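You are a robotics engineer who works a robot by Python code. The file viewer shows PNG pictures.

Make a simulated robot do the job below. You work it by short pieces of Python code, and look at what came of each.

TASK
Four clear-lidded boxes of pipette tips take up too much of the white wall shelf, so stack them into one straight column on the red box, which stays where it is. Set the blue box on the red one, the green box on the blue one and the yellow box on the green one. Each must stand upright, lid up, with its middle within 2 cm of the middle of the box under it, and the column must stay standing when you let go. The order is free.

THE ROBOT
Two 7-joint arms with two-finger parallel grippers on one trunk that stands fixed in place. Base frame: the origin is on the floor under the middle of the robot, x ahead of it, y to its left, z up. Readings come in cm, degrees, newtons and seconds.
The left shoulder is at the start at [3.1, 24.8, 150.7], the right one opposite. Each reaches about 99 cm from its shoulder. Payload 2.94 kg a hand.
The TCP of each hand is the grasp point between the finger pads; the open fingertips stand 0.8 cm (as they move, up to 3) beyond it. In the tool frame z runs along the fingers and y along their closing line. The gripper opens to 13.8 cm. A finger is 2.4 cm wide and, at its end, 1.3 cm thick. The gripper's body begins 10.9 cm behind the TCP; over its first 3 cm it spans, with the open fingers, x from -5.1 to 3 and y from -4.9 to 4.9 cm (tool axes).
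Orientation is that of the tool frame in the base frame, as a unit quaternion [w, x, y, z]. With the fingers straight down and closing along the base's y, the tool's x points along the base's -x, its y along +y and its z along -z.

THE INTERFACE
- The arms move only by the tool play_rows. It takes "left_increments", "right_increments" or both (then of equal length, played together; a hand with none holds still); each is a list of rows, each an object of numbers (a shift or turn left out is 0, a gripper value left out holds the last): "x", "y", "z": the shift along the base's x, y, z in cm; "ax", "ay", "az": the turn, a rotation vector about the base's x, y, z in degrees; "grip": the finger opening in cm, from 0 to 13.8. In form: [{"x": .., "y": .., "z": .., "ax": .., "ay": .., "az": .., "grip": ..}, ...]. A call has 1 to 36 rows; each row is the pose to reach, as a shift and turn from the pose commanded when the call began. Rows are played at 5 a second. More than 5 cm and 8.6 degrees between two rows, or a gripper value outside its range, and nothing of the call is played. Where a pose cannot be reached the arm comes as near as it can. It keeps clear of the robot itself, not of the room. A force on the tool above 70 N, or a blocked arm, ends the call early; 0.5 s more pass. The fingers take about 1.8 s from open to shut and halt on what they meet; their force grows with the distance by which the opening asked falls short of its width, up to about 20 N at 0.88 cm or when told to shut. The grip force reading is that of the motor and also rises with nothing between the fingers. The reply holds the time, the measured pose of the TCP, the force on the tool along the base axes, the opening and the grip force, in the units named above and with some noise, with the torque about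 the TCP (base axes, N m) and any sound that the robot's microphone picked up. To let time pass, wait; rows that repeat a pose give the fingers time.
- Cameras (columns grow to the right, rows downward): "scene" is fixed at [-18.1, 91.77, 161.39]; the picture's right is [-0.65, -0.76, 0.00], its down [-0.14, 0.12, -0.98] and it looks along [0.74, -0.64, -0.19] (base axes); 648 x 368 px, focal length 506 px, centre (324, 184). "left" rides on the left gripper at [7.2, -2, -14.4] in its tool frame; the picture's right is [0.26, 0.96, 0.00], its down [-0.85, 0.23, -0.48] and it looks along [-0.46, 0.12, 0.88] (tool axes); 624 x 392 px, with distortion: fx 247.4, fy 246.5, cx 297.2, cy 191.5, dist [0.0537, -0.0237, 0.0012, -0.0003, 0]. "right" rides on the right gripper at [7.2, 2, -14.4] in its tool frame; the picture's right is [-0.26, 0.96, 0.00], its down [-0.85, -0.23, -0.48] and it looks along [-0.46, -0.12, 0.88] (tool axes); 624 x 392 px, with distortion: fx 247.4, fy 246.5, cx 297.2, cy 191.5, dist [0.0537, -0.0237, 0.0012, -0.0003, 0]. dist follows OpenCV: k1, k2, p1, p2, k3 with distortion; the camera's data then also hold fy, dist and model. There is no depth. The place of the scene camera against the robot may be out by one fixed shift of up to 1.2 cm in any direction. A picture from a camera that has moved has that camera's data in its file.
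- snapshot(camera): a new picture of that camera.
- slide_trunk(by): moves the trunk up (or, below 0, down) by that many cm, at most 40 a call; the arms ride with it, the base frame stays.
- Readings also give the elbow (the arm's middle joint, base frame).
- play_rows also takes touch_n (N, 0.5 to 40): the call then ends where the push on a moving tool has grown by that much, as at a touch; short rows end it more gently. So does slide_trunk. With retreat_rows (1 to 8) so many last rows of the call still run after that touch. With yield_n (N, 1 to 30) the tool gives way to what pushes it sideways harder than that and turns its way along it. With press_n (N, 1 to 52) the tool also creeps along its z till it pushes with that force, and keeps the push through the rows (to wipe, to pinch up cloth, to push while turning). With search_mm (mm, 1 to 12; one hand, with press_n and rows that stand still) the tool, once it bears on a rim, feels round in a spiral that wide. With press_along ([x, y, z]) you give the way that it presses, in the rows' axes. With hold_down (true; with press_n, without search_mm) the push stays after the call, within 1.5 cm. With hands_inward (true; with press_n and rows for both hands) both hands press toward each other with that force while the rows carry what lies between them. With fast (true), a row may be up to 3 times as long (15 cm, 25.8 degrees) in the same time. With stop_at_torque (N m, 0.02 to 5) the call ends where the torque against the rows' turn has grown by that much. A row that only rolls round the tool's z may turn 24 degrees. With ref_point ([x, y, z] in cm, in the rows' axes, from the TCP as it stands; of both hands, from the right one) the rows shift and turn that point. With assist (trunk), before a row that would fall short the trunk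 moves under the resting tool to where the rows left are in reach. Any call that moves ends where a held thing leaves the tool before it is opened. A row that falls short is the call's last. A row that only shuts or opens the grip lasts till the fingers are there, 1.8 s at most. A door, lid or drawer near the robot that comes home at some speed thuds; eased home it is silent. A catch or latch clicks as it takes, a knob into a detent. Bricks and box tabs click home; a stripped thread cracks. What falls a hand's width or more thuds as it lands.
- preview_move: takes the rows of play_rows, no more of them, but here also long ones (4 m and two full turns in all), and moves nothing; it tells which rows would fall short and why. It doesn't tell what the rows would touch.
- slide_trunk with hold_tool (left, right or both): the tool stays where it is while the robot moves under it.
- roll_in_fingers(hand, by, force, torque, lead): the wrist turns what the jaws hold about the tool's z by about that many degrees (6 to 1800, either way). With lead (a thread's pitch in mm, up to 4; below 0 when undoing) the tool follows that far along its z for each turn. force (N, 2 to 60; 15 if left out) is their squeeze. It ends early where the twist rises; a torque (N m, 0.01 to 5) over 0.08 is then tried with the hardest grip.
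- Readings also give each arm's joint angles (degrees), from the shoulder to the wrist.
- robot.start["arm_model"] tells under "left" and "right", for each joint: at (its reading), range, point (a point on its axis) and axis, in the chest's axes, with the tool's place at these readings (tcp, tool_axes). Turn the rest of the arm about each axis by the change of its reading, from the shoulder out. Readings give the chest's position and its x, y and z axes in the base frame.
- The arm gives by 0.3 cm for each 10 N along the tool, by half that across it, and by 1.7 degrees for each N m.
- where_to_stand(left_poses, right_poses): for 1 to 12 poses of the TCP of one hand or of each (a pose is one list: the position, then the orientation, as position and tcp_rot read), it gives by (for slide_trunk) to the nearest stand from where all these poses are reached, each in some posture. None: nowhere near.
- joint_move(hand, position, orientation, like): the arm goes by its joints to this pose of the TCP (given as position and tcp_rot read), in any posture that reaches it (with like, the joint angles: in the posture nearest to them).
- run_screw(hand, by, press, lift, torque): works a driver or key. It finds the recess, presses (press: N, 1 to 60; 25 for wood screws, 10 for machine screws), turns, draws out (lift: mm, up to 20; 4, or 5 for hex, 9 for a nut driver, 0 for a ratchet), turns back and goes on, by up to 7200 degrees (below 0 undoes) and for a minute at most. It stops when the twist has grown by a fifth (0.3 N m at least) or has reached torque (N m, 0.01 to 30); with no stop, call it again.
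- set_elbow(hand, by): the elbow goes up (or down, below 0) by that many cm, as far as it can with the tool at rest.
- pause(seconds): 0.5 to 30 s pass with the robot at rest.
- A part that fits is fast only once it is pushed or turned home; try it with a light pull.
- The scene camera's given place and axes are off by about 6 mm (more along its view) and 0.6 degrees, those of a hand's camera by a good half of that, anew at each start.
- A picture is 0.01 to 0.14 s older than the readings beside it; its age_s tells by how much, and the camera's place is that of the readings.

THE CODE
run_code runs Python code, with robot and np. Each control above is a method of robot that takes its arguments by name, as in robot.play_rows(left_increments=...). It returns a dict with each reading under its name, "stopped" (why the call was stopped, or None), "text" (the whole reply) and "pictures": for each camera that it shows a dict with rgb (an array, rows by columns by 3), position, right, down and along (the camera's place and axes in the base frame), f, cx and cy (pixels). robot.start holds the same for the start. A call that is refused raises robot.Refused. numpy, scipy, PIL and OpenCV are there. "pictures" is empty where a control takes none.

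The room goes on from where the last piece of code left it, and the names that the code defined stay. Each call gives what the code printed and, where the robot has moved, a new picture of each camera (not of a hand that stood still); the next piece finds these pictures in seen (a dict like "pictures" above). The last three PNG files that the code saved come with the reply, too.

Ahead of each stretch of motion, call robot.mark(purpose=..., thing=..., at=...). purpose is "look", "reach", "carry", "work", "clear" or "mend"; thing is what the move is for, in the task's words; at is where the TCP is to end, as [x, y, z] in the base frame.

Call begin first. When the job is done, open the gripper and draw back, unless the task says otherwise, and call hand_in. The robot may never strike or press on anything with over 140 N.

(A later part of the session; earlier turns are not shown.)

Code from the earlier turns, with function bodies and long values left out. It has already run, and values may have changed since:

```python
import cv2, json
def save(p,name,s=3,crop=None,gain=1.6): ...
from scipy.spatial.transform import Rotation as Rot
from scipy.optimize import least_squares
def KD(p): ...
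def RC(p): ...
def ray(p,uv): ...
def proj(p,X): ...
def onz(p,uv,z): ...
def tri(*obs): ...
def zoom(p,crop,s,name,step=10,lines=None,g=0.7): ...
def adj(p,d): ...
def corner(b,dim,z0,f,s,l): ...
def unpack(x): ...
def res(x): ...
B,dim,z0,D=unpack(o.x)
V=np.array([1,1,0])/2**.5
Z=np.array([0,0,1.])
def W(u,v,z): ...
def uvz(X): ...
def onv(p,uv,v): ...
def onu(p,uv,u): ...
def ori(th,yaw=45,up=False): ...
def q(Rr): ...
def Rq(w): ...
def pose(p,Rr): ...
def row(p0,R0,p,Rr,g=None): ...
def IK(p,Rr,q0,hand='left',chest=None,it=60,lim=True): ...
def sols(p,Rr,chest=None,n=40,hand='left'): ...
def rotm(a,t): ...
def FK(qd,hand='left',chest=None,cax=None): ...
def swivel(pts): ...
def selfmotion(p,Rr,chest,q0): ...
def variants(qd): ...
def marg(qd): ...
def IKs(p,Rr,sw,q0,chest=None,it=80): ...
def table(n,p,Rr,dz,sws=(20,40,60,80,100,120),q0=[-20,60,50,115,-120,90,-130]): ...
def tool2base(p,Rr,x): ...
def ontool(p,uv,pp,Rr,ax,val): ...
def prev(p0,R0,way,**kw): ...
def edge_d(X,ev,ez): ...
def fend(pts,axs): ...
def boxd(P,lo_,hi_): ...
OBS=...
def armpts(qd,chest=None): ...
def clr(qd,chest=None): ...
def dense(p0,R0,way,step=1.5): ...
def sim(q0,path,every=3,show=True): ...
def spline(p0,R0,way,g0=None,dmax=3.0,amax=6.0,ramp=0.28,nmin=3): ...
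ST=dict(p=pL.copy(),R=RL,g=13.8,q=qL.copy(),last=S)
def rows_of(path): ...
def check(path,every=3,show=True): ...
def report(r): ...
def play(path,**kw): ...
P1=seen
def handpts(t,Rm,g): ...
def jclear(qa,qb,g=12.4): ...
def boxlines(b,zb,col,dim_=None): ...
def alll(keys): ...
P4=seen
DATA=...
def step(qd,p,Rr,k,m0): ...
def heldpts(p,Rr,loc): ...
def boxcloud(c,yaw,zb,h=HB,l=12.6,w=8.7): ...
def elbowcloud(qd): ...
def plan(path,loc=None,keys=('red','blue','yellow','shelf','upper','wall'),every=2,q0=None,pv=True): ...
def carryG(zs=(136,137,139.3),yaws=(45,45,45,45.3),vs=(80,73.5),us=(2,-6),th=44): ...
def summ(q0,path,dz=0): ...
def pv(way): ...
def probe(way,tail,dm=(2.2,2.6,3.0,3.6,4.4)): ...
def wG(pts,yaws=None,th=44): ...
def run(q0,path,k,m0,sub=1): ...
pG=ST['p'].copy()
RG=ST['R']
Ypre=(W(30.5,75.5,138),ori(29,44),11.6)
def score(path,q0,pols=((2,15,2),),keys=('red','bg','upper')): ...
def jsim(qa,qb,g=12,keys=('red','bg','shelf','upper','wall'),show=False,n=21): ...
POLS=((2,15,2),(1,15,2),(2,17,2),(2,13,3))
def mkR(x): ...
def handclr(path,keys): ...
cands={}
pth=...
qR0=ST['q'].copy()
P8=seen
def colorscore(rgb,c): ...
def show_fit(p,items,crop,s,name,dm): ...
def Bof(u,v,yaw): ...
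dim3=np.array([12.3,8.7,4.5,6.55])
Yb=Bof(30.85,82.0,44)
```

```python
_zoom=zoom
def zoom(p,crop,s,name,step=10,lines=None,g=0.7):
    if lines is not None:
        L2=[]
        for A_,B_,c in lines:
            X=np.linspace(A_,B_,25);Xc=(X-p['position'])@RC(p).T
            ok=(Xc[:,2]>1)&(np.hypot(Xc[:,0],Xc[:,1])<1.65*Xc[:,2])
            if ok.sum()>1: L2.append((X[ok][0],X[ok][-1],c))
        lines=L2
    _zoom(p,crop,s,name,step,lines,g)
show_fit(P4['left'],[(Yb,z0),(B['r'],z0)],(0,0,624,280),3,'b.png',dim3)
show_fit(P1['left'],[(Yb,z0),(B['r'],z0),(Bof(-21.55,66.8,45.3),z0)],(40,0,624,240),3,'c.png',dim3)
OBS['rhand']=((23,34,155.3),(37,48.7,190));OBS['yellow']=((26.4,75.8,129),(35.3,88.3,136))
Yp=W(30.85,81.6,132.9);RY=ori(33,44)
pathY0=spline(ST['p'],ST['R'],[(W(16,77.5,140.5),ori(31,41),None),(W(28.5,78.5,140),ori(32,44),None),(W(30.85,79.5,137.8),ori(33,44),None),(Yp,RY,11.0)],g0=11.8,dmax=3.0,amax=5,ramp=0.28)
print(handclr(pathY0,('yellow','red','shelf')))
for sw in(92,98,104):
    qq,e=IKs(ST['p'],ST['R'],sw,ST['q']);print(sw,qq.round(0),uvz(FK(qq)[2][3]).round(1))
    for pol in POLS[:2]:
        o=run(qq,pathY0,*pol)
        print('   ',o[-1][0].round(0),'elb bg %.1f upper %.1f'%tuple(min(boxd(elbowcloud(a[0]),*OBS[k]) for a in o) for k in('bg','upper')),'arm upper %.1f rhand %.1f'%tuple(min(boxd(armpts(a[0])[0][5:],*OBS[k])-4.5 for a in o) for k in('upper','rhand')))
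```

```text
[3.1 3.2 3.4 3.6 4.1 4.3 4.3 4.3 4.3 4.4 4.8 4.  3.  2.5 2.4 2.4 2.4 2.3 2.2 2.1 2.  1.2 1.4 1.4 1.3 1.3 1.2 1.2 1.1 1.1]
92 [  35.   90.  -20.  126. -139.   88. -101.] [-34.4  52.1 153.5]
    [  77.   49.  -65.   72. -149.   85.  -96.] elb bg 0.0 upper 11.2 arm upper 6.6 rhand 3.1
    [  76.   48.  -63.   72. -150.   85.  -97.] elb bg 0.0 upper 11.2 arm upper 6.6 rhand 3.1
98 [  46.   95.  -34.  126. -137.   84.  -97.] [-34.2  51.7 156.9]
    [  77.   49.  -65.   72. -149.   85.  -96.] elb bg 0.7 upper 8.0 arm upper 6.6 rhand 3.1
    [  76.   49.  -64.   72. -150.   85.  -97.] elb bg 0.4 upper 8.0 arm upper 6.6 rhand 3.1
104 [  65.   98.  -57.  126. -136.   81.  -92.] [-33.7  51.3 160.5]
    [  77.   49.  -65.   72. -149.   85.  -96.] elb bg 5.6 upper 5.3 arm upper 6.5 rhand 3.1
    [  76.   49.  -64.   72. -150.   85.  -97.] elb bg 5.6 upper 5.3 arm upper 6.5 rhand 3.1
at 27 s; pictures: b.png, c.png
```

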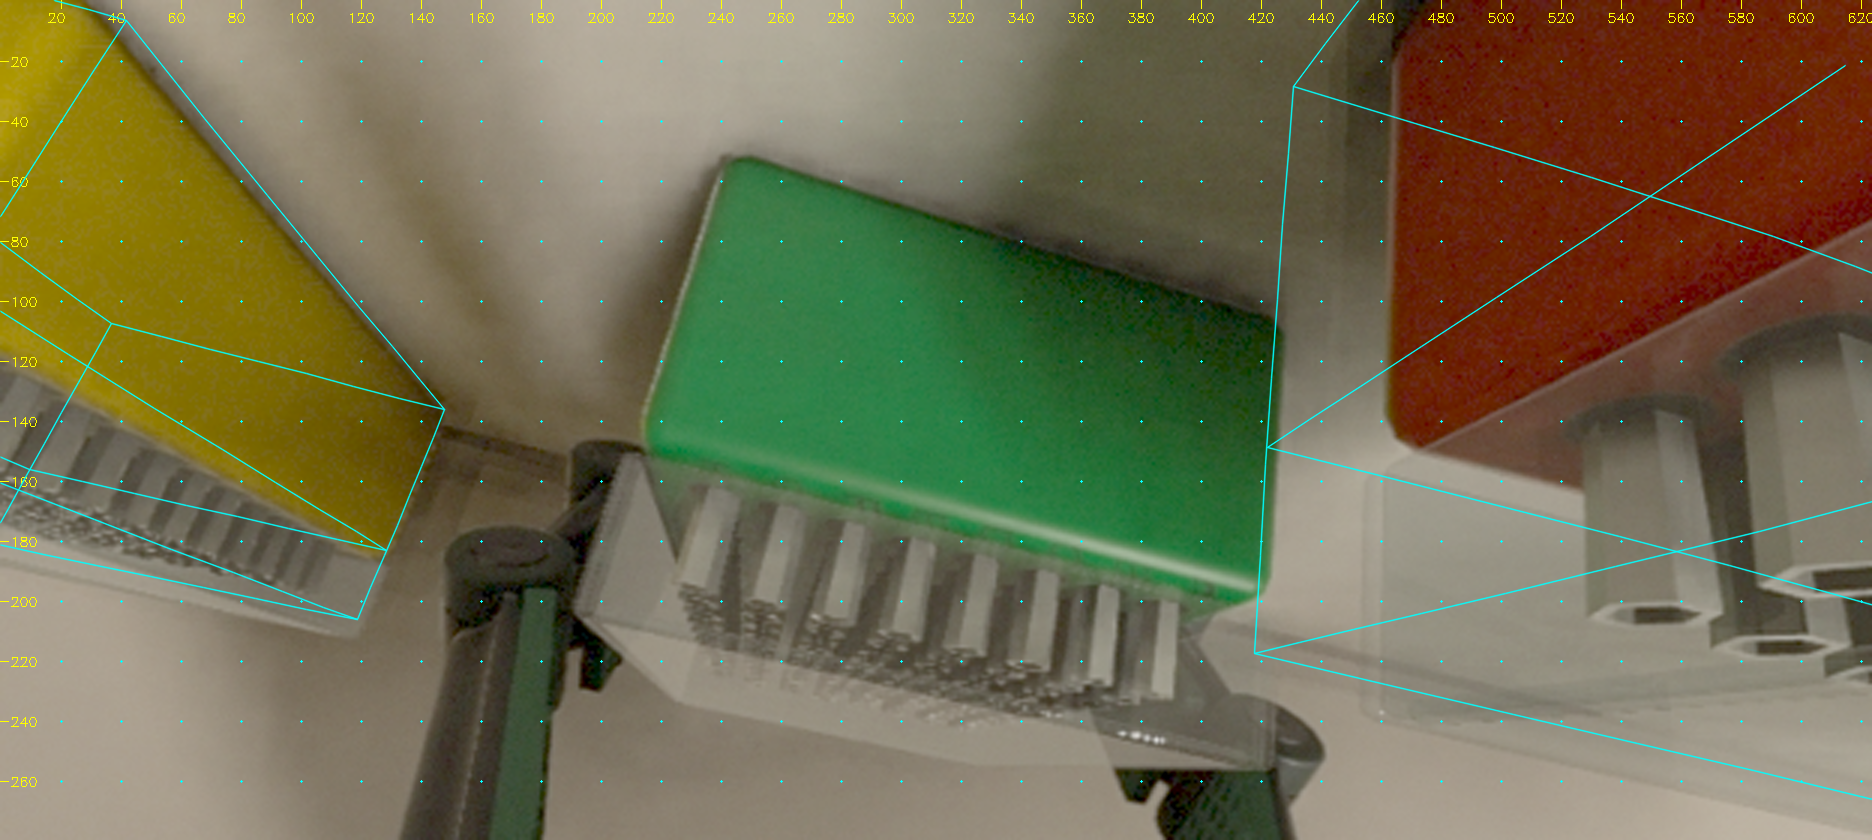

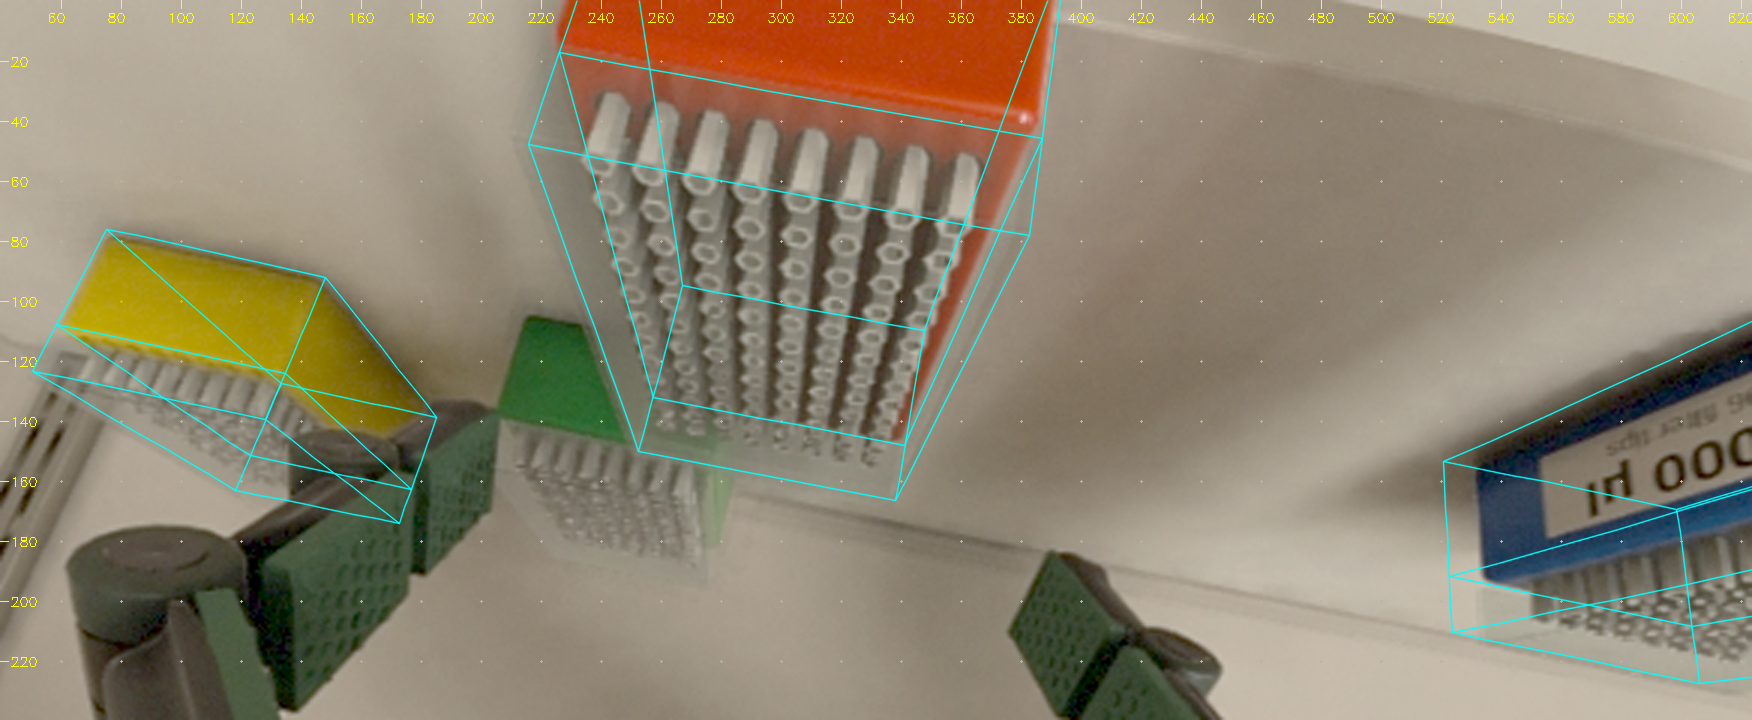

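```python
robot.mark(purpose='reach',thing='yellow box',at=[float(a) for a in Yp])
r=robot.set_elbow(hand='left',by=12);report(r);ST['q']=np.array(r['left_joint angles'])
ok=True
for pol in POLS:
    o=run(ST['q'],pathY0,*pol)
    c=[min(boxd(elbowcloud(a[0]),*OBS[k]) for a in o) for k in('bg','upper')]+[min(boxd(armpts(a[0])[0][5:],*OBS[k])-4.5 for a in o) for k in('upper','rhand')]
    print(o[-1][0].round(0),np.round(c,1));ok&=min(c[:3])>3.2
t=pv(pathY0);print(t,ok)
if ok and t.startswith('every'):
    qY0=ST['q'].copy();r=play(pathY0);print(clr(ST['q']),swivel(FK(ST['q'])[2]))
```

```text
t 29.1 stopped None | tcp uvz [  4.12  73.03 140.73] gap 11.81 gripF 0.0 F [0.57 0.   0.8 ] T [0.01 0.01 0.01]
   pitch 30.0 yaw 36.4 yaxis-z 0.003 q [60.6, 97.6, -51.2, 126.1, -135.8, 82.0, -93.1] elb [-33.67  51.29 159.45] chest [0.06, 0.11, 150.01]
[  77.   49.  -65.   72. -149.   85.  -96.] [4.  5.8 6.5 3.1]
[  76.   49.  -64.   72. -150.   85.  -97.] [4.  5.8 6.5 3.1]
[  78.   49.  -68.   72. -147.   84.  -95.] [4.1 5.8 6.5 3.1]
[  75.   48.  -62.   72. -151.   86.  -98.] [4.  5.8 6.5 3.1]
every row is in reach True
t 33.2 stopped None | tcp uvz [ 31.03  81.59 133.01] gap 11.02 gripF 0.0 F [ 0.57 -0.57  0.6 ] T [-0.    0.01  0.  ]
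   pitch 33.1 yaw 44.3 yaxis-z 0.001 q [75.3, 48.1, -62.7, 72.0, -151.0, 85.5, -97.6] elb [ -4.09  56.29 150.52] chest [0.12, 0.12, 150.69]
    left joints allow a turn about the tool's z of [90.0, -280.0]
tcp [ 31.  82. 133.] wr [ 31.  60. 147.] fe [ 30.  64. 152.] elb [ -4.  56. 150.] upper 18.1 shelf 12.0 wall 22.8 red 14.4 blue 20.0 yellow 9.3 bg 15.8 rhand 14.3 92.6335788432955
at 33 s; pictures: scene, left
```

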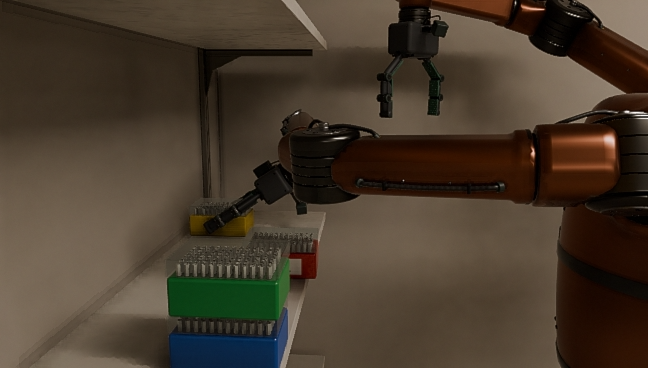

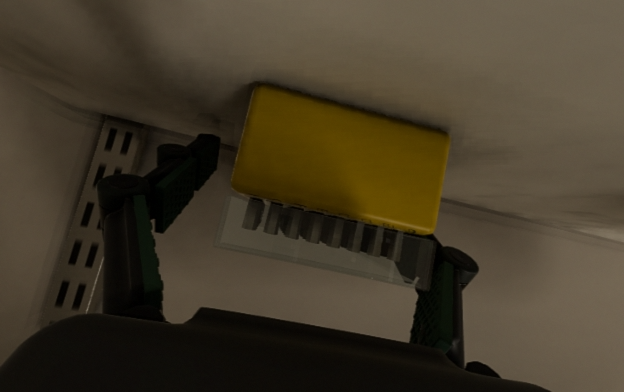

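```python
P9=seen
def mask_of(rgb,c):
    hsv=cv2.cvtColor(cv2.GaussianBlur(rgb,(3,3),0.6),cv2.COLOR_RGB2HSV_FULL).astype(float);h=hsv[...,0]*360/256;s=hsv[...,1]/255
    return {'y':(h>36)&(h<65)&(s>0.72),'g':(h>95)&(h<170)&(s>0.6),'r':((h<22)|(h>345))&(s>0.72),'b':(h>195)&(h<250)&(s>0.45)}[c]
def faceedges(p,c,quad):
    """fit 4 lines to the colour edges near a rough quad; return intersections"""
    f=cv2.GaussianBlur(colorscore(p['rgb'],c),(0,0),0.7);K,Dd=KD(p);Ls=[]
    from scipy.ndimage import map_coordinates
    quad=np.array(quad,float);cen=quad.mean(0)
    for i in range(4):
        a,b=quad[i],quad[(i+1)%4];d=(b-a)/np.linalg.norm(b-a);n=np.array([d[1],-d[0]]);n*=np.sign(n@(a-cen));pts=[]
        for t in np.linspace(0.15,0.85,25):
            s=np.arange(-7,7.01,0.25);X=a+(b-a)*t+s[:,None]*n;v=map_coordinates(f,[X[:,1],X[:,0]],order=1);j=np.argmin(np.gradient(v));pts.append(X[j])
        nn=cv2.undistortPoints(np.array([pts]),K,Dd).reshape(-1,2);vx,vy,x0_,y0_=cv2.fitLine((nn*250).astype(np.float32),cv2.DIST_HUBER,0,.01,.01).ravel()
        Ls.append(np.array([vy,-vx,(vx*y0_-vy*x0_)/250]))
    out=[]
    for i in range(4): x=np.cross(Ls[i-1],Ls[i]);out.append(x/x[2])
    return np.array(out)
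def facepose(p,N,yaw,w=8.65,h=4.5):
    a=np.array([np.cos(np.radians(yaw)),np.sin(np.radians(yaw)),0]);b=np.array([a[1],-a[0],0])
    def f(x):
        Pq=np.array([x[:3]+b*w/2,x[:3]-b*w/2,x[:3]-b*w/2+Z*x[3],x[:3]+b*w/2+Z*x[3]]);Xc=(Pq-p['position'])@RC(p).T
        return ((Xc[:,:2]/Xc[:,2:]-N[:,:2])*247).ravel()
    o=least_squares(f,np.r_[p['position']+p['along']*10-Z*3,h]);return uvz(o.x[:3]),o.x[3].round(2),np.abs(o.fun).max().round(1)
Ng=faceedges(P4['left'],'g',[(243,50),(428,106),(423,204),(213,150)])
print('green held: tcp 13.39 80.97 133.06',facepose(P4['left'],Ng,44.8))
Ny=faceedges(P9['left'],'y',[(254,81),(451,131),(436,238),(229,190)])
for yw in(43,44,45,46): print('yellow: tcp',uvz(r['left_position']),yw,facepose(P9['left'],Ny,yw))
show_fit(P9['left'],[(Yb,z0)],(160,50,500,320),4,'a.png',dim3)
```

```text
green held: tcp 13.39 80.97 133.06 (array([ 13.35,  74.65, 129.59]), np.float64(4.71), np.float64(0.5))
yellow: tcp [ 31.03  81.59 133.01] 43 (array([ 30.03,  75.35, 129.81]), np.float64(4.62), np.float64(2.4))
yellow: tcp [ 31.03  81.59 133.01] 44 (array([ 30.05,  75.4 , 129.78]), np.float64(4.64), np.float64(1.9))
yellow: tcp [ 31.03  81.59 133.01] 45 (array([ 30.07,  75.45, 129.75]), np.float64(4.67), np.float64(2.0))
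yellow: tcp [ 31.03  81.59 133.01] 46 (array([ 30.09,  75.49, 129.73]), np.float64(4.69), np.float64(2.0))
at 33 s; pictures: a.png
```

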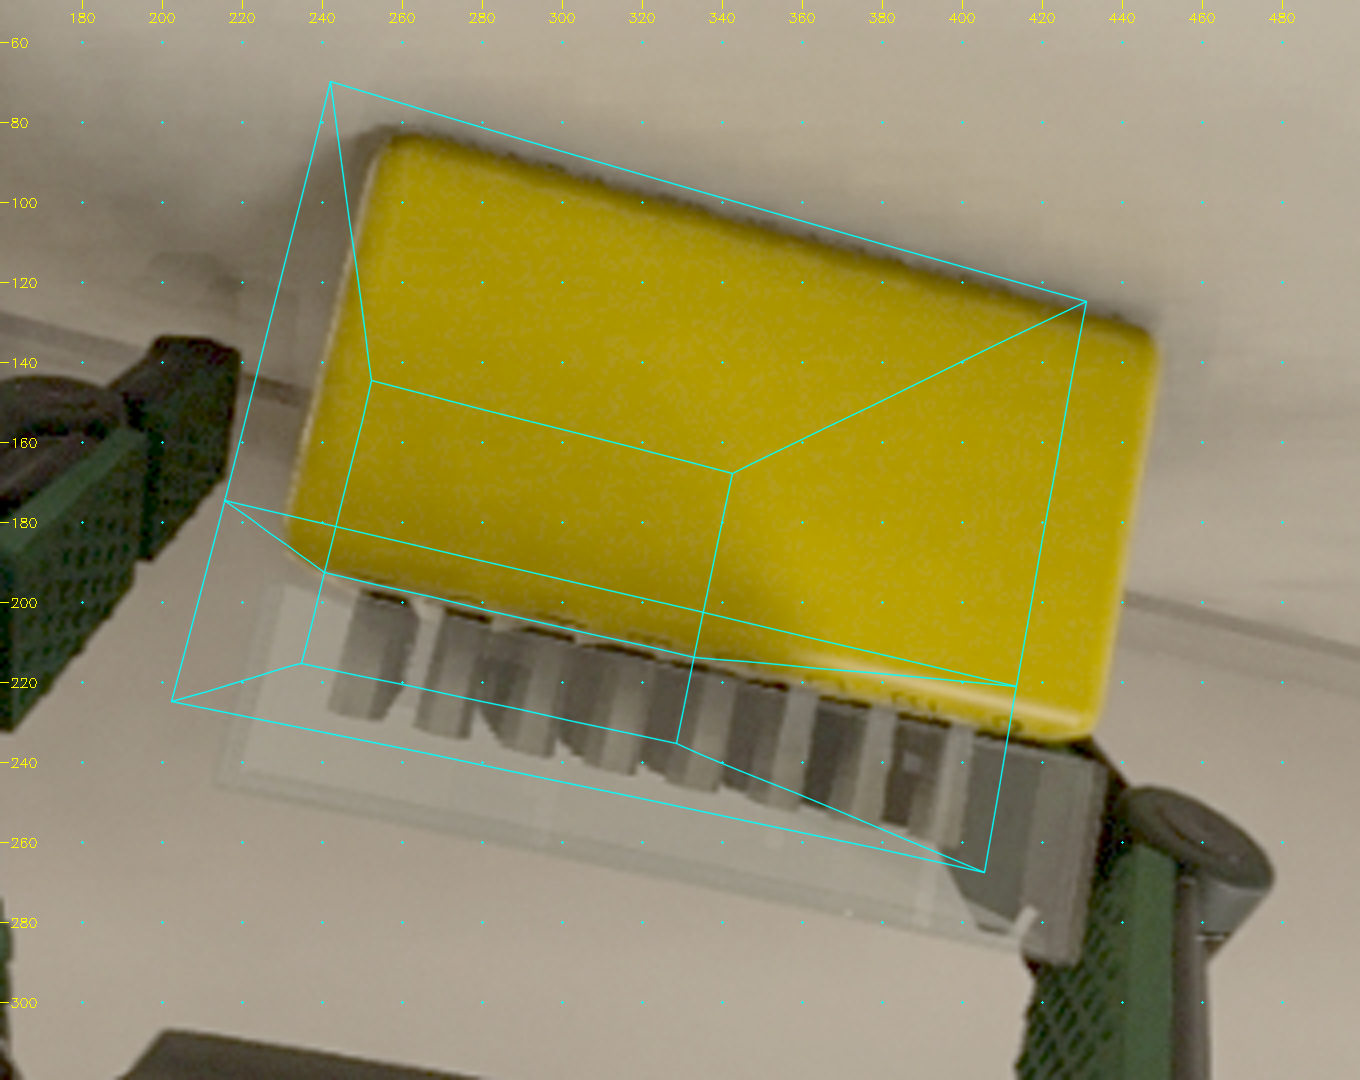

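```python
Yp=W(30.05,81.6,132.85);RY=ori(33,44.2)
robot.mark(purpose='reach',thing='yellow box',at=[float(a) for a in Yp])
r=play([(W(30.45,81.6,132.88),RY,10.8),(Yp,RY,10.2),(Yp,RY,7.4)])
locY=ST['R'].inv().apply(boxcloud(W(30.05,81.95,0),44.2,z0,l=12.4)-ST['p'])
def cl4(o): return np.round([min(boxd(elbowcloud(a[0]),*OBS[k]) for a in o) for k in('bg','upper')]+[min(boxd(armpts(a[0])[0][5:],*OBS[k])-4.5 for a in o) for k in('upper','rhand')],1)
for z1,v1,z2,v2 in[(138,81,140,79),(140,80,141,76),(141,79.5,142,74)]:
    pth=spline(ST['p'],ST['R'],[(W(29,81.6,136),RY,None),(W(17,v1,z1),ori(33),None),(W(-1.5,v2,z2),ori(33),None)],g0=7.4,dmax=2.8,amax=5)
    o=run(ST['q'],pth,2,15,2);print(len(pth),o[-1][0].round(0),uvz(FK(o[-1][0])[2][3]).round(0),cl4(o),'box',min(boxd(heldpts(w[0],w[1],locY),*OBS['red']) for w in pth).round(1),'hand',handclr(pth,('red',)).min())
```

```text
t 34.6 stopped None | tcp uvz [ 30.18  81.63 132.91] gap 8.41 gripF 19.8 F [ 0.49 -0.21  0.9 ] T [-0.03  0.01 -0.01]
   pitch 33.0 yaw 44.6 yaxis-z 0.001 q [76.6, 49.6, -66.0, 73.1, -149.0, 85.0, -95.4] elb [ -4.57  56.52 151.47] chest [0.15, 0.14, 150.71]
    left joints allow a turn about the tool's z of [90.0, -280.0]
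18 [  66.  101.  -62.  116. -133.   77.  -94.] [-35.  50. 161.] [5.8 5.1 5.6 7.3] box 1.5 hand 3.1
18 [  67.  102.  -61.  121. -132.   81.  -92.] [-35.  50. 162.] [6.4 4.8 5.4 6.3] box 1.4 hand 4.8
18 [  69.  103.  -60.  124. -130.   84.  -91.] [-36.  49. 162.] [6.6 4.5 4.6 5.8] box 2.1 hand 5.2
at 35 s; pictures: scene, left
```

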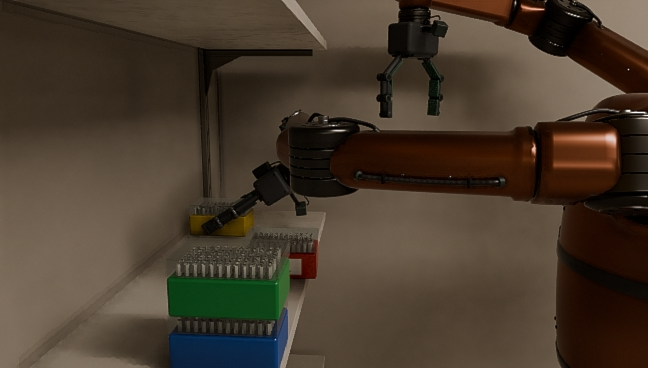

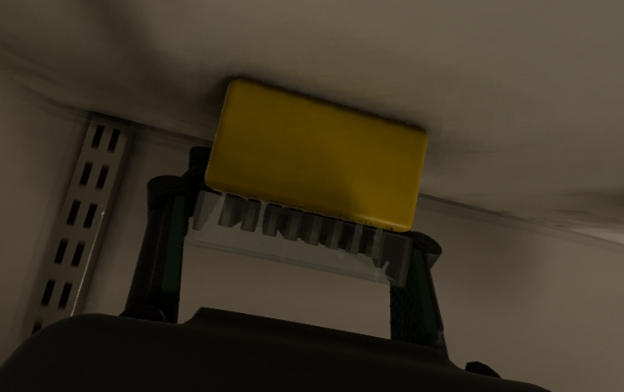

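```python
P10=seen
Yt=W(-21.6,66.4,147.5);Ry=ori(33,45.2)
via=(W(0,76,142.5),ori(33,42))
pathY1=spline(ST['p'],ST['R'],[(W(29,81.6,136.2),RY,None),(W(16,80.5,140.5),ori(33,44),None),(*via,None)],g0=7.4,dmax=2.8,amax=5)
o=run(ST['q'],pathY1,2,15,2);qv=o[-1][0];print(qv.round(0),uvz(FK(qv)[2][3]).round(0),cl4(o),'box',min(boxd(heldpts(w[0],w[1],locY),*OBS['red']) for w in pathY1).round(1))
for sw in(78,72):
  qq,e=IKs(*via,sw,[25,80,-5,120,-140,95,-115]);print('sw',sw,qq.round(0),uvz(FK(qq)[2][3]).round(1),boxd(elbowcloud(qq),*OBS['bg']).round(1))
  for y1,y2,v1 in[(42,44,71),(35,37,71),(30,33,71),(35,37,73)]:
    pth=spline(*via,[(W(-6,v1,146),ori(33,y1),None),(W(-12,67.8,147.9),ori(33,y2),None),(Yt,Ry,None)],g0=7.4,dmax=2.6,amax=5)
    print('  ',y1,y2,v1,'box',min(boxd(heldpts(w[0],w[1],locY),*OBS['bg']) for w in pth).round(1),'hand',handclr([(w[0],w[1],8.6) for w in pth],('bg',)).min())
    for pol in POLS[:3]:
        o=run(qq,pth,*pol);print('      ',o[-1][0].round(0),cl4(o))
```

```text
[  69.  102.  -60.  120. -130.   79.  -95.] [-35.  50. 162.] [6.4 4.6 4.  6.7] box 2.6
sw 78 [  23.   82.    1.  120. -140.   96. -114.] [-34.8  51.8 147.6] 5.5
   42 44 71 box 1.5 hand 2.6
       [ -32.   68.   73.  134. -124.   98. -134.] [ 5.8 14.5  4.1 20.5]
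       [ -29.   68.   72.  134. -125.   99. -135.] [ 5.8 14.5  4.1 20.5]
       [ -35.   70.   74.  134. -123.   95. -132.] [ 5.8 14.5  4.1 20.5]
   35 37 71 box 1.5 hand 2.6
       [ -29.   67.   72.  134. -125.  100. -135.] [ 6.  15.1  4.  20.7]
       [ -28.   67.   71.  134. -125.  100. -136.] [ 6.  15.1  4.  20.7]
       [ -32.   69.   73.  134. -124.   97. -133.] [ 6.  15.1  4.  20.7]
   30 33 71 box 1.5 hand 2.6
       [ -29.   67.   72.  134. -125.  100. -135.] [ 6.  15.3  3.9 20.7]
       [ -28.   67.   71.  134. -125.  100. -136.] [ 6.  15.3  3.9 20.7]
       [ -32.   68.   73.  134. -124.   98. -134.] [ 6.  15.3  3.9 20.7]
   35 37 73 box 1.5 hand 2.6
       [ -29.   67.   72.  134. -125.   99. -135.] [ 6.1 15.1  3.  20.8]
       [ -28.   67.   71.  134. -125.  100. -136.] [ 6.1 15.1  3.  20.8]
       [ -32.   69.   73.  134. -124.   97. -133.] [ 6.1 15.1  3.  20.8]
sw 72 [  22.   76.    5.  120. -144.   99. -119.] [-33.9  51.9 144.5] 4.2
   42 44 71 box 1.5 hand 2.6
       [ -32.   68.   73.  134. -124.   98. -134.] [ 4.4 17.5  4.3 20.5]
       [ -29.   68.   72.  134. -125.   99. -135.] [ 4.4 17.8  4.3 20.5]
       [ -35.   70.   74.  134. -123.   95. -132.] [ 4.6 16.2  4.2 20.5]
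   35 37 71 box 1.5 hand 2.6
       [ -29.   67.   72.  134. -125.  100. -135.] [ 4.6 18.7  4.3 20.7]
       [ -27.   67.   71.  134. -125.  100. -136.] [ 4.6 18.7  4.3 20.7]
       [ -32.   69.   73.  134. -124.   97. -133.] [ 4.7 18.2  4.3 20.7]
   30 33 71 box 1.5 hand 2.6
       [ -28.   67.   72.  134. -125.  100. -136.] [ 4.7 18.9  4.2 20.7]
       [ -27.   67.   71.  134. -126.  101. -136.] [ 4.7 18.9  4.2 20.7]
       [ -32.   68.   73.  134. -124.   98. -134.] [ 4.8 18.7  4.2 20.7]
   35 37 73 box 1.5 hand 2.6
       [ -29.   67.   72.  134. -125.  100. -135.] [ 4.7 18.6  3.3 20.8]
       [ -27.   67.   71.  134. -125.  100. -136.] [ 4.7 18.6  3.3 20.8]
       [ -32.   69.   73.  134. -124.   97. -133.] [ 4.8 18.4  3.3 20.8]
at 35 s; pictures: none, as the robot has not moved
```

```python
via=(W(1,75.5,142.5),ori(33,42))
pathY1=spline(ST['p'],ST['R'],[(W(29,81.6,136.2),RY,None),(W(16,80.3,140.6),ori(33,44),None),(*via,None)],g0=7.4,dmax=2.8,amax=5)
o=run(ST['q'],pathY1,2,15,2);print(o[-1][0].round(0),cl4(o),pv(pathY1))
qq,e=IKs(*via,79,[25,80,-5,120,-140,95,-115]);zel=FK(qq)[2][3][2];print(qq.round(0),zel,boxd(elbowcloud(qq),*OBS['bg']).round(1))
robot.mark(purpose='carry',thing='yellow box',at=[float(a) for a in W(-21.6,66.4,146)])
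r=play(pathY1)
assert r['stopped'] is None and r['left_joint angles'][1]<104 and r['left_finger_gap']>8
r=robot.set_elbow(hand='left',by=float(zel-0.5-r['left_elbow'][2]));report(r);ST['q']=np.array(r['left_joint angles'])
pathY2=spline(*via,[(W(-6,70.8,146),ori(33,39),None),(W(-12,67.8,147.9),ori(33,41),None),(Yt,Ry,None)],g0=7.4,dmax=2.6,amax=5)
ok=True
for pol in POLS:
    o=run(ST['q'],pathY2,*pol);print(o[-1][0].round(0),cl4(o));ok&=o[-1][0][1]<85
t=pv(pathY2);print(t,ok)
if ok and t.startswith('every'): r=play(pathY2)
```

```text
[  69.  100.  -60.  121. -130.   81.  -95.] [6.4 4.5 4.1 6.6] every row is in reach
[  26.   82.   -3.  120. -140.   97. -112.] 148.15504057685303 4.8
t 38.4 stopped None | tcp uvz [  1.    75.6  142.45] gap 8.41 gripF 19.6 F [-0.49 -0.49 -0.5 ] T [ 0.01 -0.    0.01]
   pitch 32.8 yaw 42.0 yaxis-z 0.001 q [66.5, 99.8, -57.0, 120.9, -131.0, 81.8, -94.4] elb [-34.56  50.69 161.67] chest [0.02, 0.05, 150.87]
    left joints allow a turn about the tool's z of [80.0, -270.0]
t 40.5 stopped None | tcp uvz [  1.02  75.6  142.43] gap 8.41 gripF 20.0 F [ 0.35 -0.07 -1.4 ] T [ 0.01 -0.    0.  ]
   pitch 32.9 yaw 42.1 yaxis-z 0.001 q [26.1, 82.1, -3.5, 120.6, -140.9, 96.3, -111.3] elb [-34.14  52.16 148.94] chest [0.05, 0.03, 151.05]
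[ -30.   68.   72.  134. -125.   99. -135.] [ 5.6 13.3  4.2 19.6]
[ -28.   67.   72.  134. -125.  100. -135.] [ 5.6 13.3  4.2 19.6]
[ -34.   69.   73.  134. -124.   96. -133.] [ 5.6 13.3  4.2 19.6]
[ -28.   67.   71.  134. -125.  100. -136.] [ 5.6 13.3  4.2 19.6]
every row is in reach True
t 43.8 stopped None | tcp uvz [-21.67  66.43 147.49] gap 8.41 gripF 20.1 F [ 0.78 -0.21 -1.  ] T [ 0.01 -0.04  0.02]
   pitch 32.9 yaw 45.7 yaxis-z 0.005 q [-30.1, 67.5, 71.8, 134.5, -125.3, 98.7, -134.6] elb [-48.71  35.91 142.09] chest [0.09, -0.03, 150.79]
    left joints allow a turn about the tool's z of [50.0, -320.0]
at 44 s; pictures: scene, left
```

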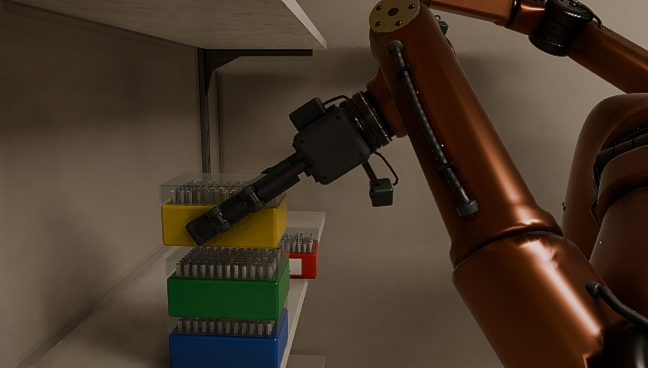

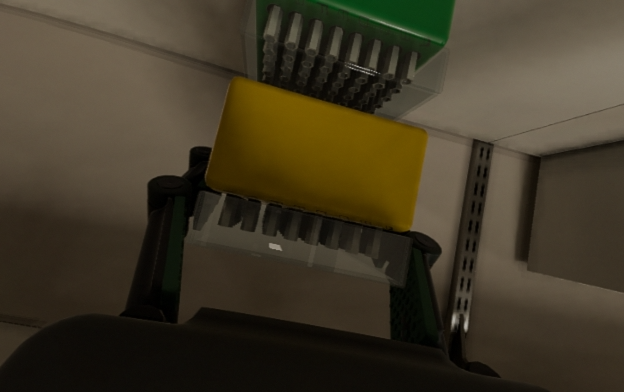

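```python
P11=seen
Ny=faceedges(P11['left'],'y',[(232,75),(429,127),(413,234),(204,187)]);yp,hh,e_=facepose(P11['left'],Ny,45.7);print('yellow face',yp,hh,e_)
Xy=W(*yp)+V*6.15
Ls=boxlines([Xy[0],Xy[1],45.7],yp[2],(255,255,0),dim3)+boxlines(Bof(yp[0],yp[1]+6.15,45.2),yp[2]-1.5-6.55,(0,255,255),dim3)
zoom(P11['left'],(170,0,480,300),4,'a.png',step=20,lines=Ls,g=0.45)
Ls=boxlines(Bof(-21.6,66.75,45.3),z0,(0,255,255),dim3)+boxlines(Bof(-21.6,66.75,45.3),z0+6.5,(0,255,255),dim3)+boxlines(Bof(-21.6,66.75,45.3),z0+14.6,(255,255,0),dim3)
zoom(adj(P11['scene'],D['sc']),(140,165,330,368),6,'b.png',step=10,lines=Ls,g=0.55)
```

```text
yellow face [-21.57  60.34 144.32] 4.82 2.3
at 44 s; pictures: a.png, b.png
```

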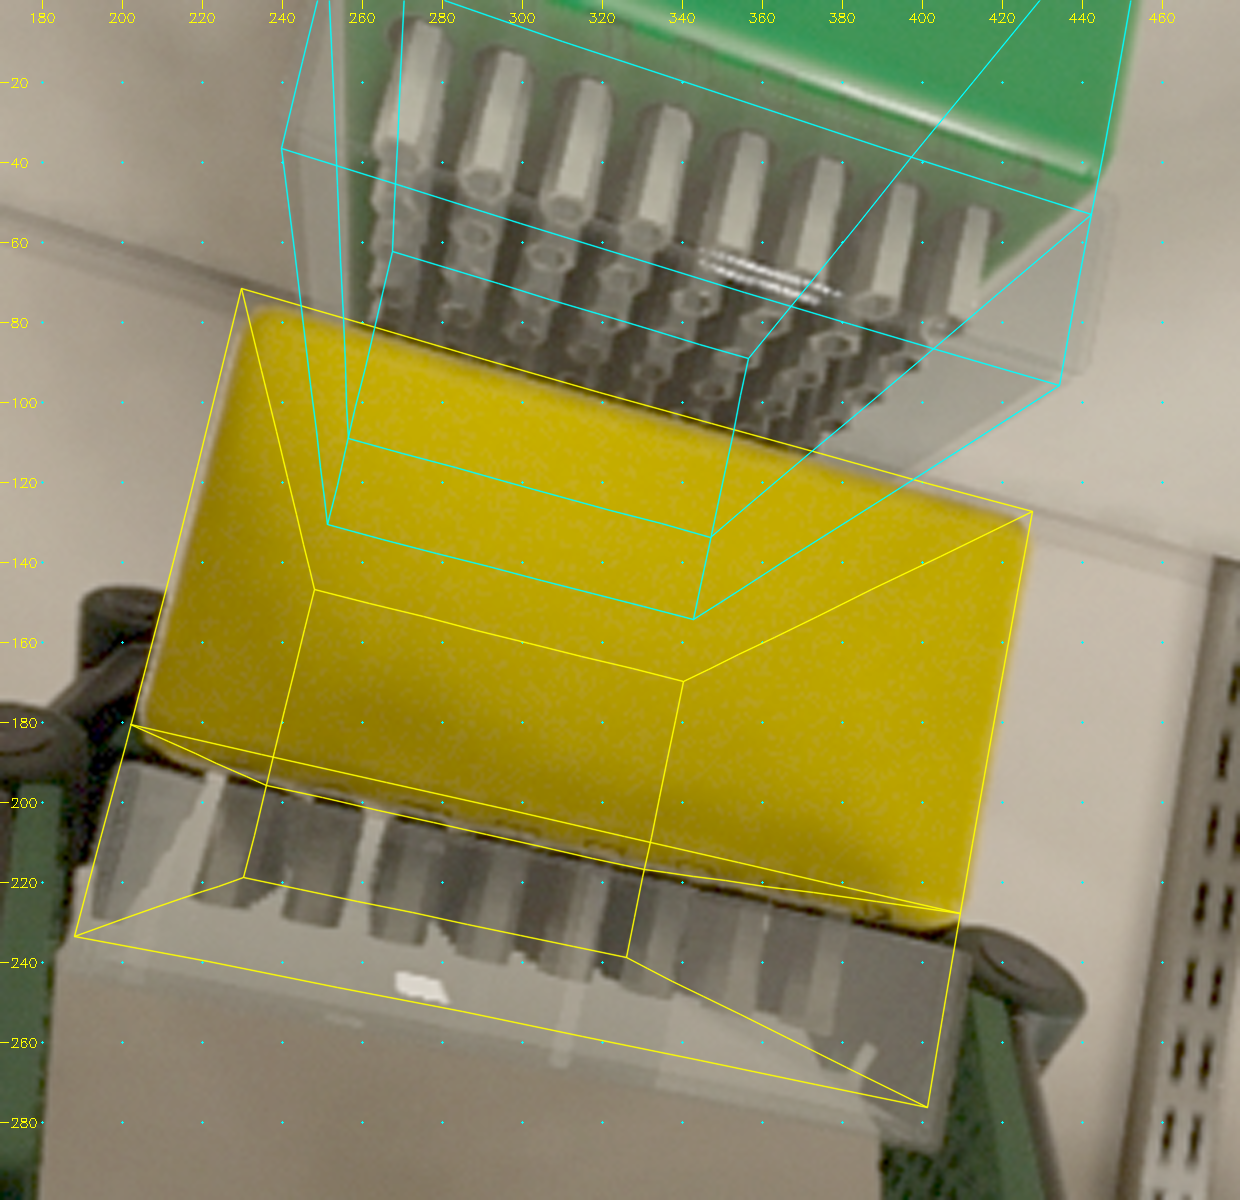

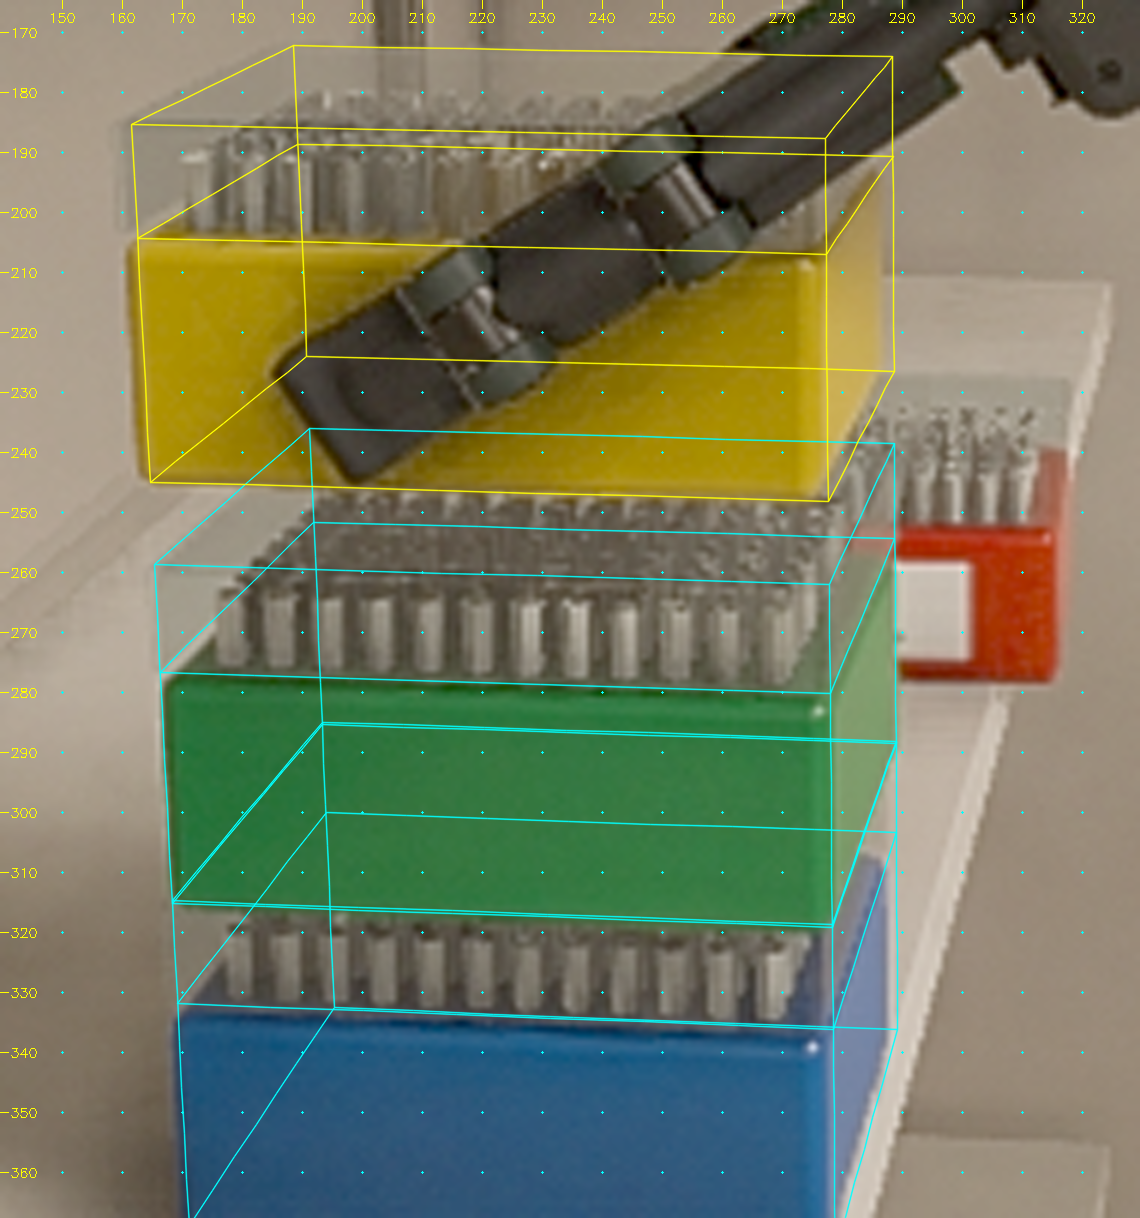

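```python
zs=[147.2,146.85,146.5,146.25,146.1,145.95,145.8,145.65,145.5];f_=[0.4,0.8]+[1]*7
path=[(W(-21.6-0.12*a,66.4-0.2*a,z),ori(33,45.0),7.4) for a,z in zip(f_,zs)]
robot.mark(purpose='carry',thing='yellow box',at=[float(a) for a in W(-21.72,66.2,145.95)])
r=play(path,touch_n=2.5)
```

```text
t 45.7 stopped stopped in row 7 (left hand): the force on the tool changed by as much as was asked; the commanded pose now lies on the row's line, as far along as the tool got | tcp uvz [-21.7   66.28 146.11] gap 8.41 gripF 20.0 F [ 0.   -0.85 -1.2 ] T [ 0.01 -0.01  0.  ]
   pitch 32.9 yaw 45.5 yaxis-z 0.004 q [-30.9, 65.6, 70.8, 135.9, -126.5, 97.5, -134.5] elb [-48.78  35.32 140.78] chest [0.12, -0.03, 150.78]
    left joints allow a turn about the tool's z of [50.0, -320.0]
    stopped in row 7 (left hand) the force on the tool changed by as much as was asked; the commanded pose now lies on the row's line, as far along as the tool got
at 46 s; pictures: scene, left
```

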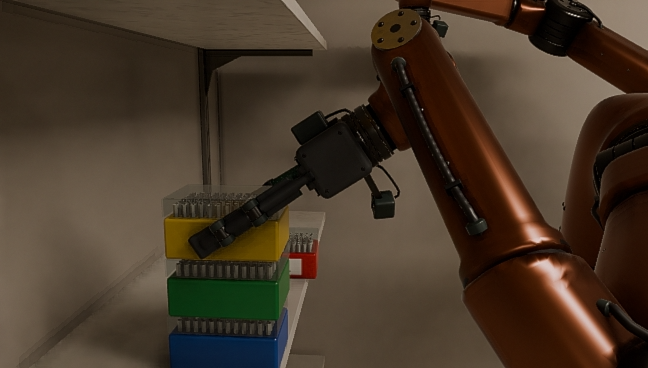

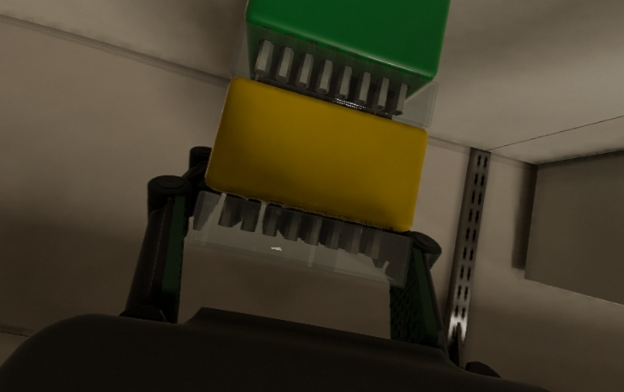

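```python
P12=seen
pY=ST['p'].copy();RYc=ST['R']
OBS['stack']=((-26.1,60.5,129),(-17.2,73.0,149.2));OBS['carton']=((-100,60,129),(-66.4,90,150.5))
TB=22;RB=ori(TB,-44.8,up=True);Bp=W(-21.9,66.8,132.6)
zB=RB.as_matrix()[:,2]
Bpre=W(-30.5,66.8,135.0)
for sw in(55,70,85):
    for n,p,Rr in[('pre',Bpre,RB),('grasp',Bp,RB),('onred',W(6.9,65.2,139.2),ori(TB,-43.1,up=True))]:
        qq,e=IKs(p,Rr,sw,[-35,62,48,75,-50,95,-85]);print(n,sw,qq.round(0),round(e,2),clr(qq)[:110])
rel=(RB*RYc.inv());print('rot',np.degrees(rel.magnitude()),uvz(rel.as_rotvec()/rel.magnitude()))
def Rf(f): return Rot.from_rotvec(rel.as_rotvec()*f)*RYc
for f in np.linspace(0,1,6): Rm=Rf(f).as_matrix();print(round(f,1),'z',uvz(Rm[:,2]),'x',uvz(Rm[:,0]),'y',uvz(Rm[:,1]))
qa,e=IKs(W(-22,63,152.5),ori(38),68,ST['q']);qb,e=IKs(Bpre,RB,68,[-35,62,48,75,-50,95,-85]);print(qa.round(0),qb.round(0))
print(jsim(qa,qb,g=13.8,keys=('stack','shelf','upper','wall','carton'),show=True))
```

```text
pre 55 [-31.  60.  51.  65. -51. 101. -88.] 0.01 tcp [-30.  67. 135.] wr [-54.  67. 145.] fe [-57.  67. 139.] elb [-48.  33. 137.] upper 25.6 shelf 8.5 wall 24
grasp 55 [-27.  56.  45.  78. -54.  90. -82.] 0.01 tcp [-22.  67. 133.] wr [-46.  67. 142.] fe [-48.  68. 136.] elb [-47.  33. 134.] upper 28.0 shelf 5.9 wall 23
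onred 55 [ -5.  61.  22. 102. -68.  61. -49.] 0.0 tcp [  7.  65. 139.] wr [-17.  64. 149.] fe [-19.  69. 144.] elb [-40.  43. 133.] upper 21.4 shelf 9.5 wall 22
pre 70 [-41.  65.  44.  67. -38.  94. -95.] 0.02 tcp [-31.  67. 135.] wr [-54.  67. 145.] fe [-57.  66. 139.] elb [-51.  32. 141.] upper 25.6 shelf 9.2 wall 24
grasp 70 [-37.  63.  39.  79. -41.  82. -90.] 0.02 tcp [-22.  67. 133.] wr [-46.  67. 142.] fe [-48.  67. 136.] elb [-50.  32. 139.] upper 28.0 shelf 6.7 wall 24
onred 70 [-12.  73.  16. 103. -54.  48. -57.] 0.0 tcp [  7.  65. 139.] wr [-17.  64. 149.] fe [-19.  68. 144.] elb [-43.  43. 140.] upper 21.4 shelf 12.6 wall 2
pre 85 [ -51.   71.   38.   68.  -25.   88. -102.] 0.01 tcp [-31.  67. 135.] wr [-54.  67. 145.] fe [-57.  65. 139.] elb [-52.  32. 146.] upper 25.6 shelf 9.3 wall 24
grasp 85 [-47.  70.  33.  81. -27.  75. -99.] 0.01 tcp [-22.  67. 133.] wr [-46.  67. 142.] fe [-48.  66. 136.] elb [-51.  32. 145.] upper 28.0 shelf 6.8 wall 24
onred 85 [-21.  84.  12. 105. -35.  37. -70.] 0.03 tcp [  7.  65. 139.] wr [-17.  64. 149.] fe [-19.  67. 143.] elb [-45.  43. 147.] upper 21.4 shelf 13.7 wall 2
rot 142.0282157625753 [-0.66 -0.67  0.35]
0.0 z [-0.01  0.84 -0.54] x [ 0.   -0.54 -0.84] y [-1.   -0.01  0.  ]
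0.2 z [ 0.09  0.63 -0.77] x [ 0.35 -0.75 -0.56] y [-0.93 -0.22 -0.28]
0.4 z [ 0.28  0.38 -0.88] x [ 0.6  -0.78 -0.15] y [-0.75 -0.49 -0.45]
0.6 z [ 0.52  0.16 -0.84] x [ 0.7  -0.64  0.31] y [-0.49 -0.75 -0.45]
0.8 z [ 0.76  0.03 -0.65] x [ 0.62 -0.36  0.7 ] y [-0.21 -0.93 -0.29]
1.0 z [ 0.93  0.   -0.37] x [0.37 0.   0.93] y [ 0. -1.  0.]
[ -50.   77.   91.  130. -109.   98. -129.] [-39.  64.  45.  66. -40.  95. -94.]
   [-22.   63.  152.5] z [-0.    0.79 -0.62] elb [-51.  34. 151.] arm 8.4(upper) elb 22.6(carton) hand 2.8(stack)
   [-22.6  63.1 149.2] z [ 0.06  0.66 -0.75] elb [-51.  34. 150.] arm 6.2(upper) elb 22.8(carton) hand 1.7(stack)
   [-23.   63.  146.4] z [ 0.15  0.52 -0.84] elb [-51.  34. 149.] arm 2.4(upper) elb 23.0(carton) hand 0.5(stack)
   [-23.3  62.8 144.1] z [ 0.25  0.37 -0.89] elb [-51.  34. 148.] arm -0.2(upper) elb 23.3(carton) hand 0.0(stack)
   [-23.6  62.6 142.2] z [ 0.36  0.24 -0.9 ] elb [-51.  33. 147.] arm 1.2(upper) elb 23.7(carton) hand 0.0(stack)
   [-23.9  62.6 140.8] z [ 0.47  0.12 -0.87] elb [-51.  33. 146.] arm 2.6(upper) elb 24.1(shelf) hand 0.0(stack)
   [-24.5  62.9 139.6] z [ 0.59  0.03 -0.81] elb [-51.  33. 145.] arm 4.0(stack) elb 23.6(shelf) hand 0.0(stack)
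   [-25.4  63.5 138.6] z [ 0.7  -0.03 -0.72] elb [-51.  33. 144.] arm 6.0(stack) elb 23.3(shelf) hand 0.0(stack)
   [-26.7  64.4 137.5] z [ 0.79 -0.05 -0.61] elb [-51.  33. 143.] arm 8.7(stack) elb 23.1(shelf) hand 0.0(stack)
   [-28.3  65.5 136.4] z [ 0.87 -0.04 -0.49] elb [-51.  32. 142.] arm 8.0(carton) elb 23.1(shelf) hand 0.1(stack)
   [-30.5  66.8 135. ] z [ 0.93  0.   -0.37] elb [-50.  32. 141.] arm 4.7(shelf) elb 23.1(shelf) hand 3.2(stack)
arm -0.2(upper) elb 22.6(carton) hand 0.0(stack)
at 46 s; pictures: none, as the robot has not moved
```

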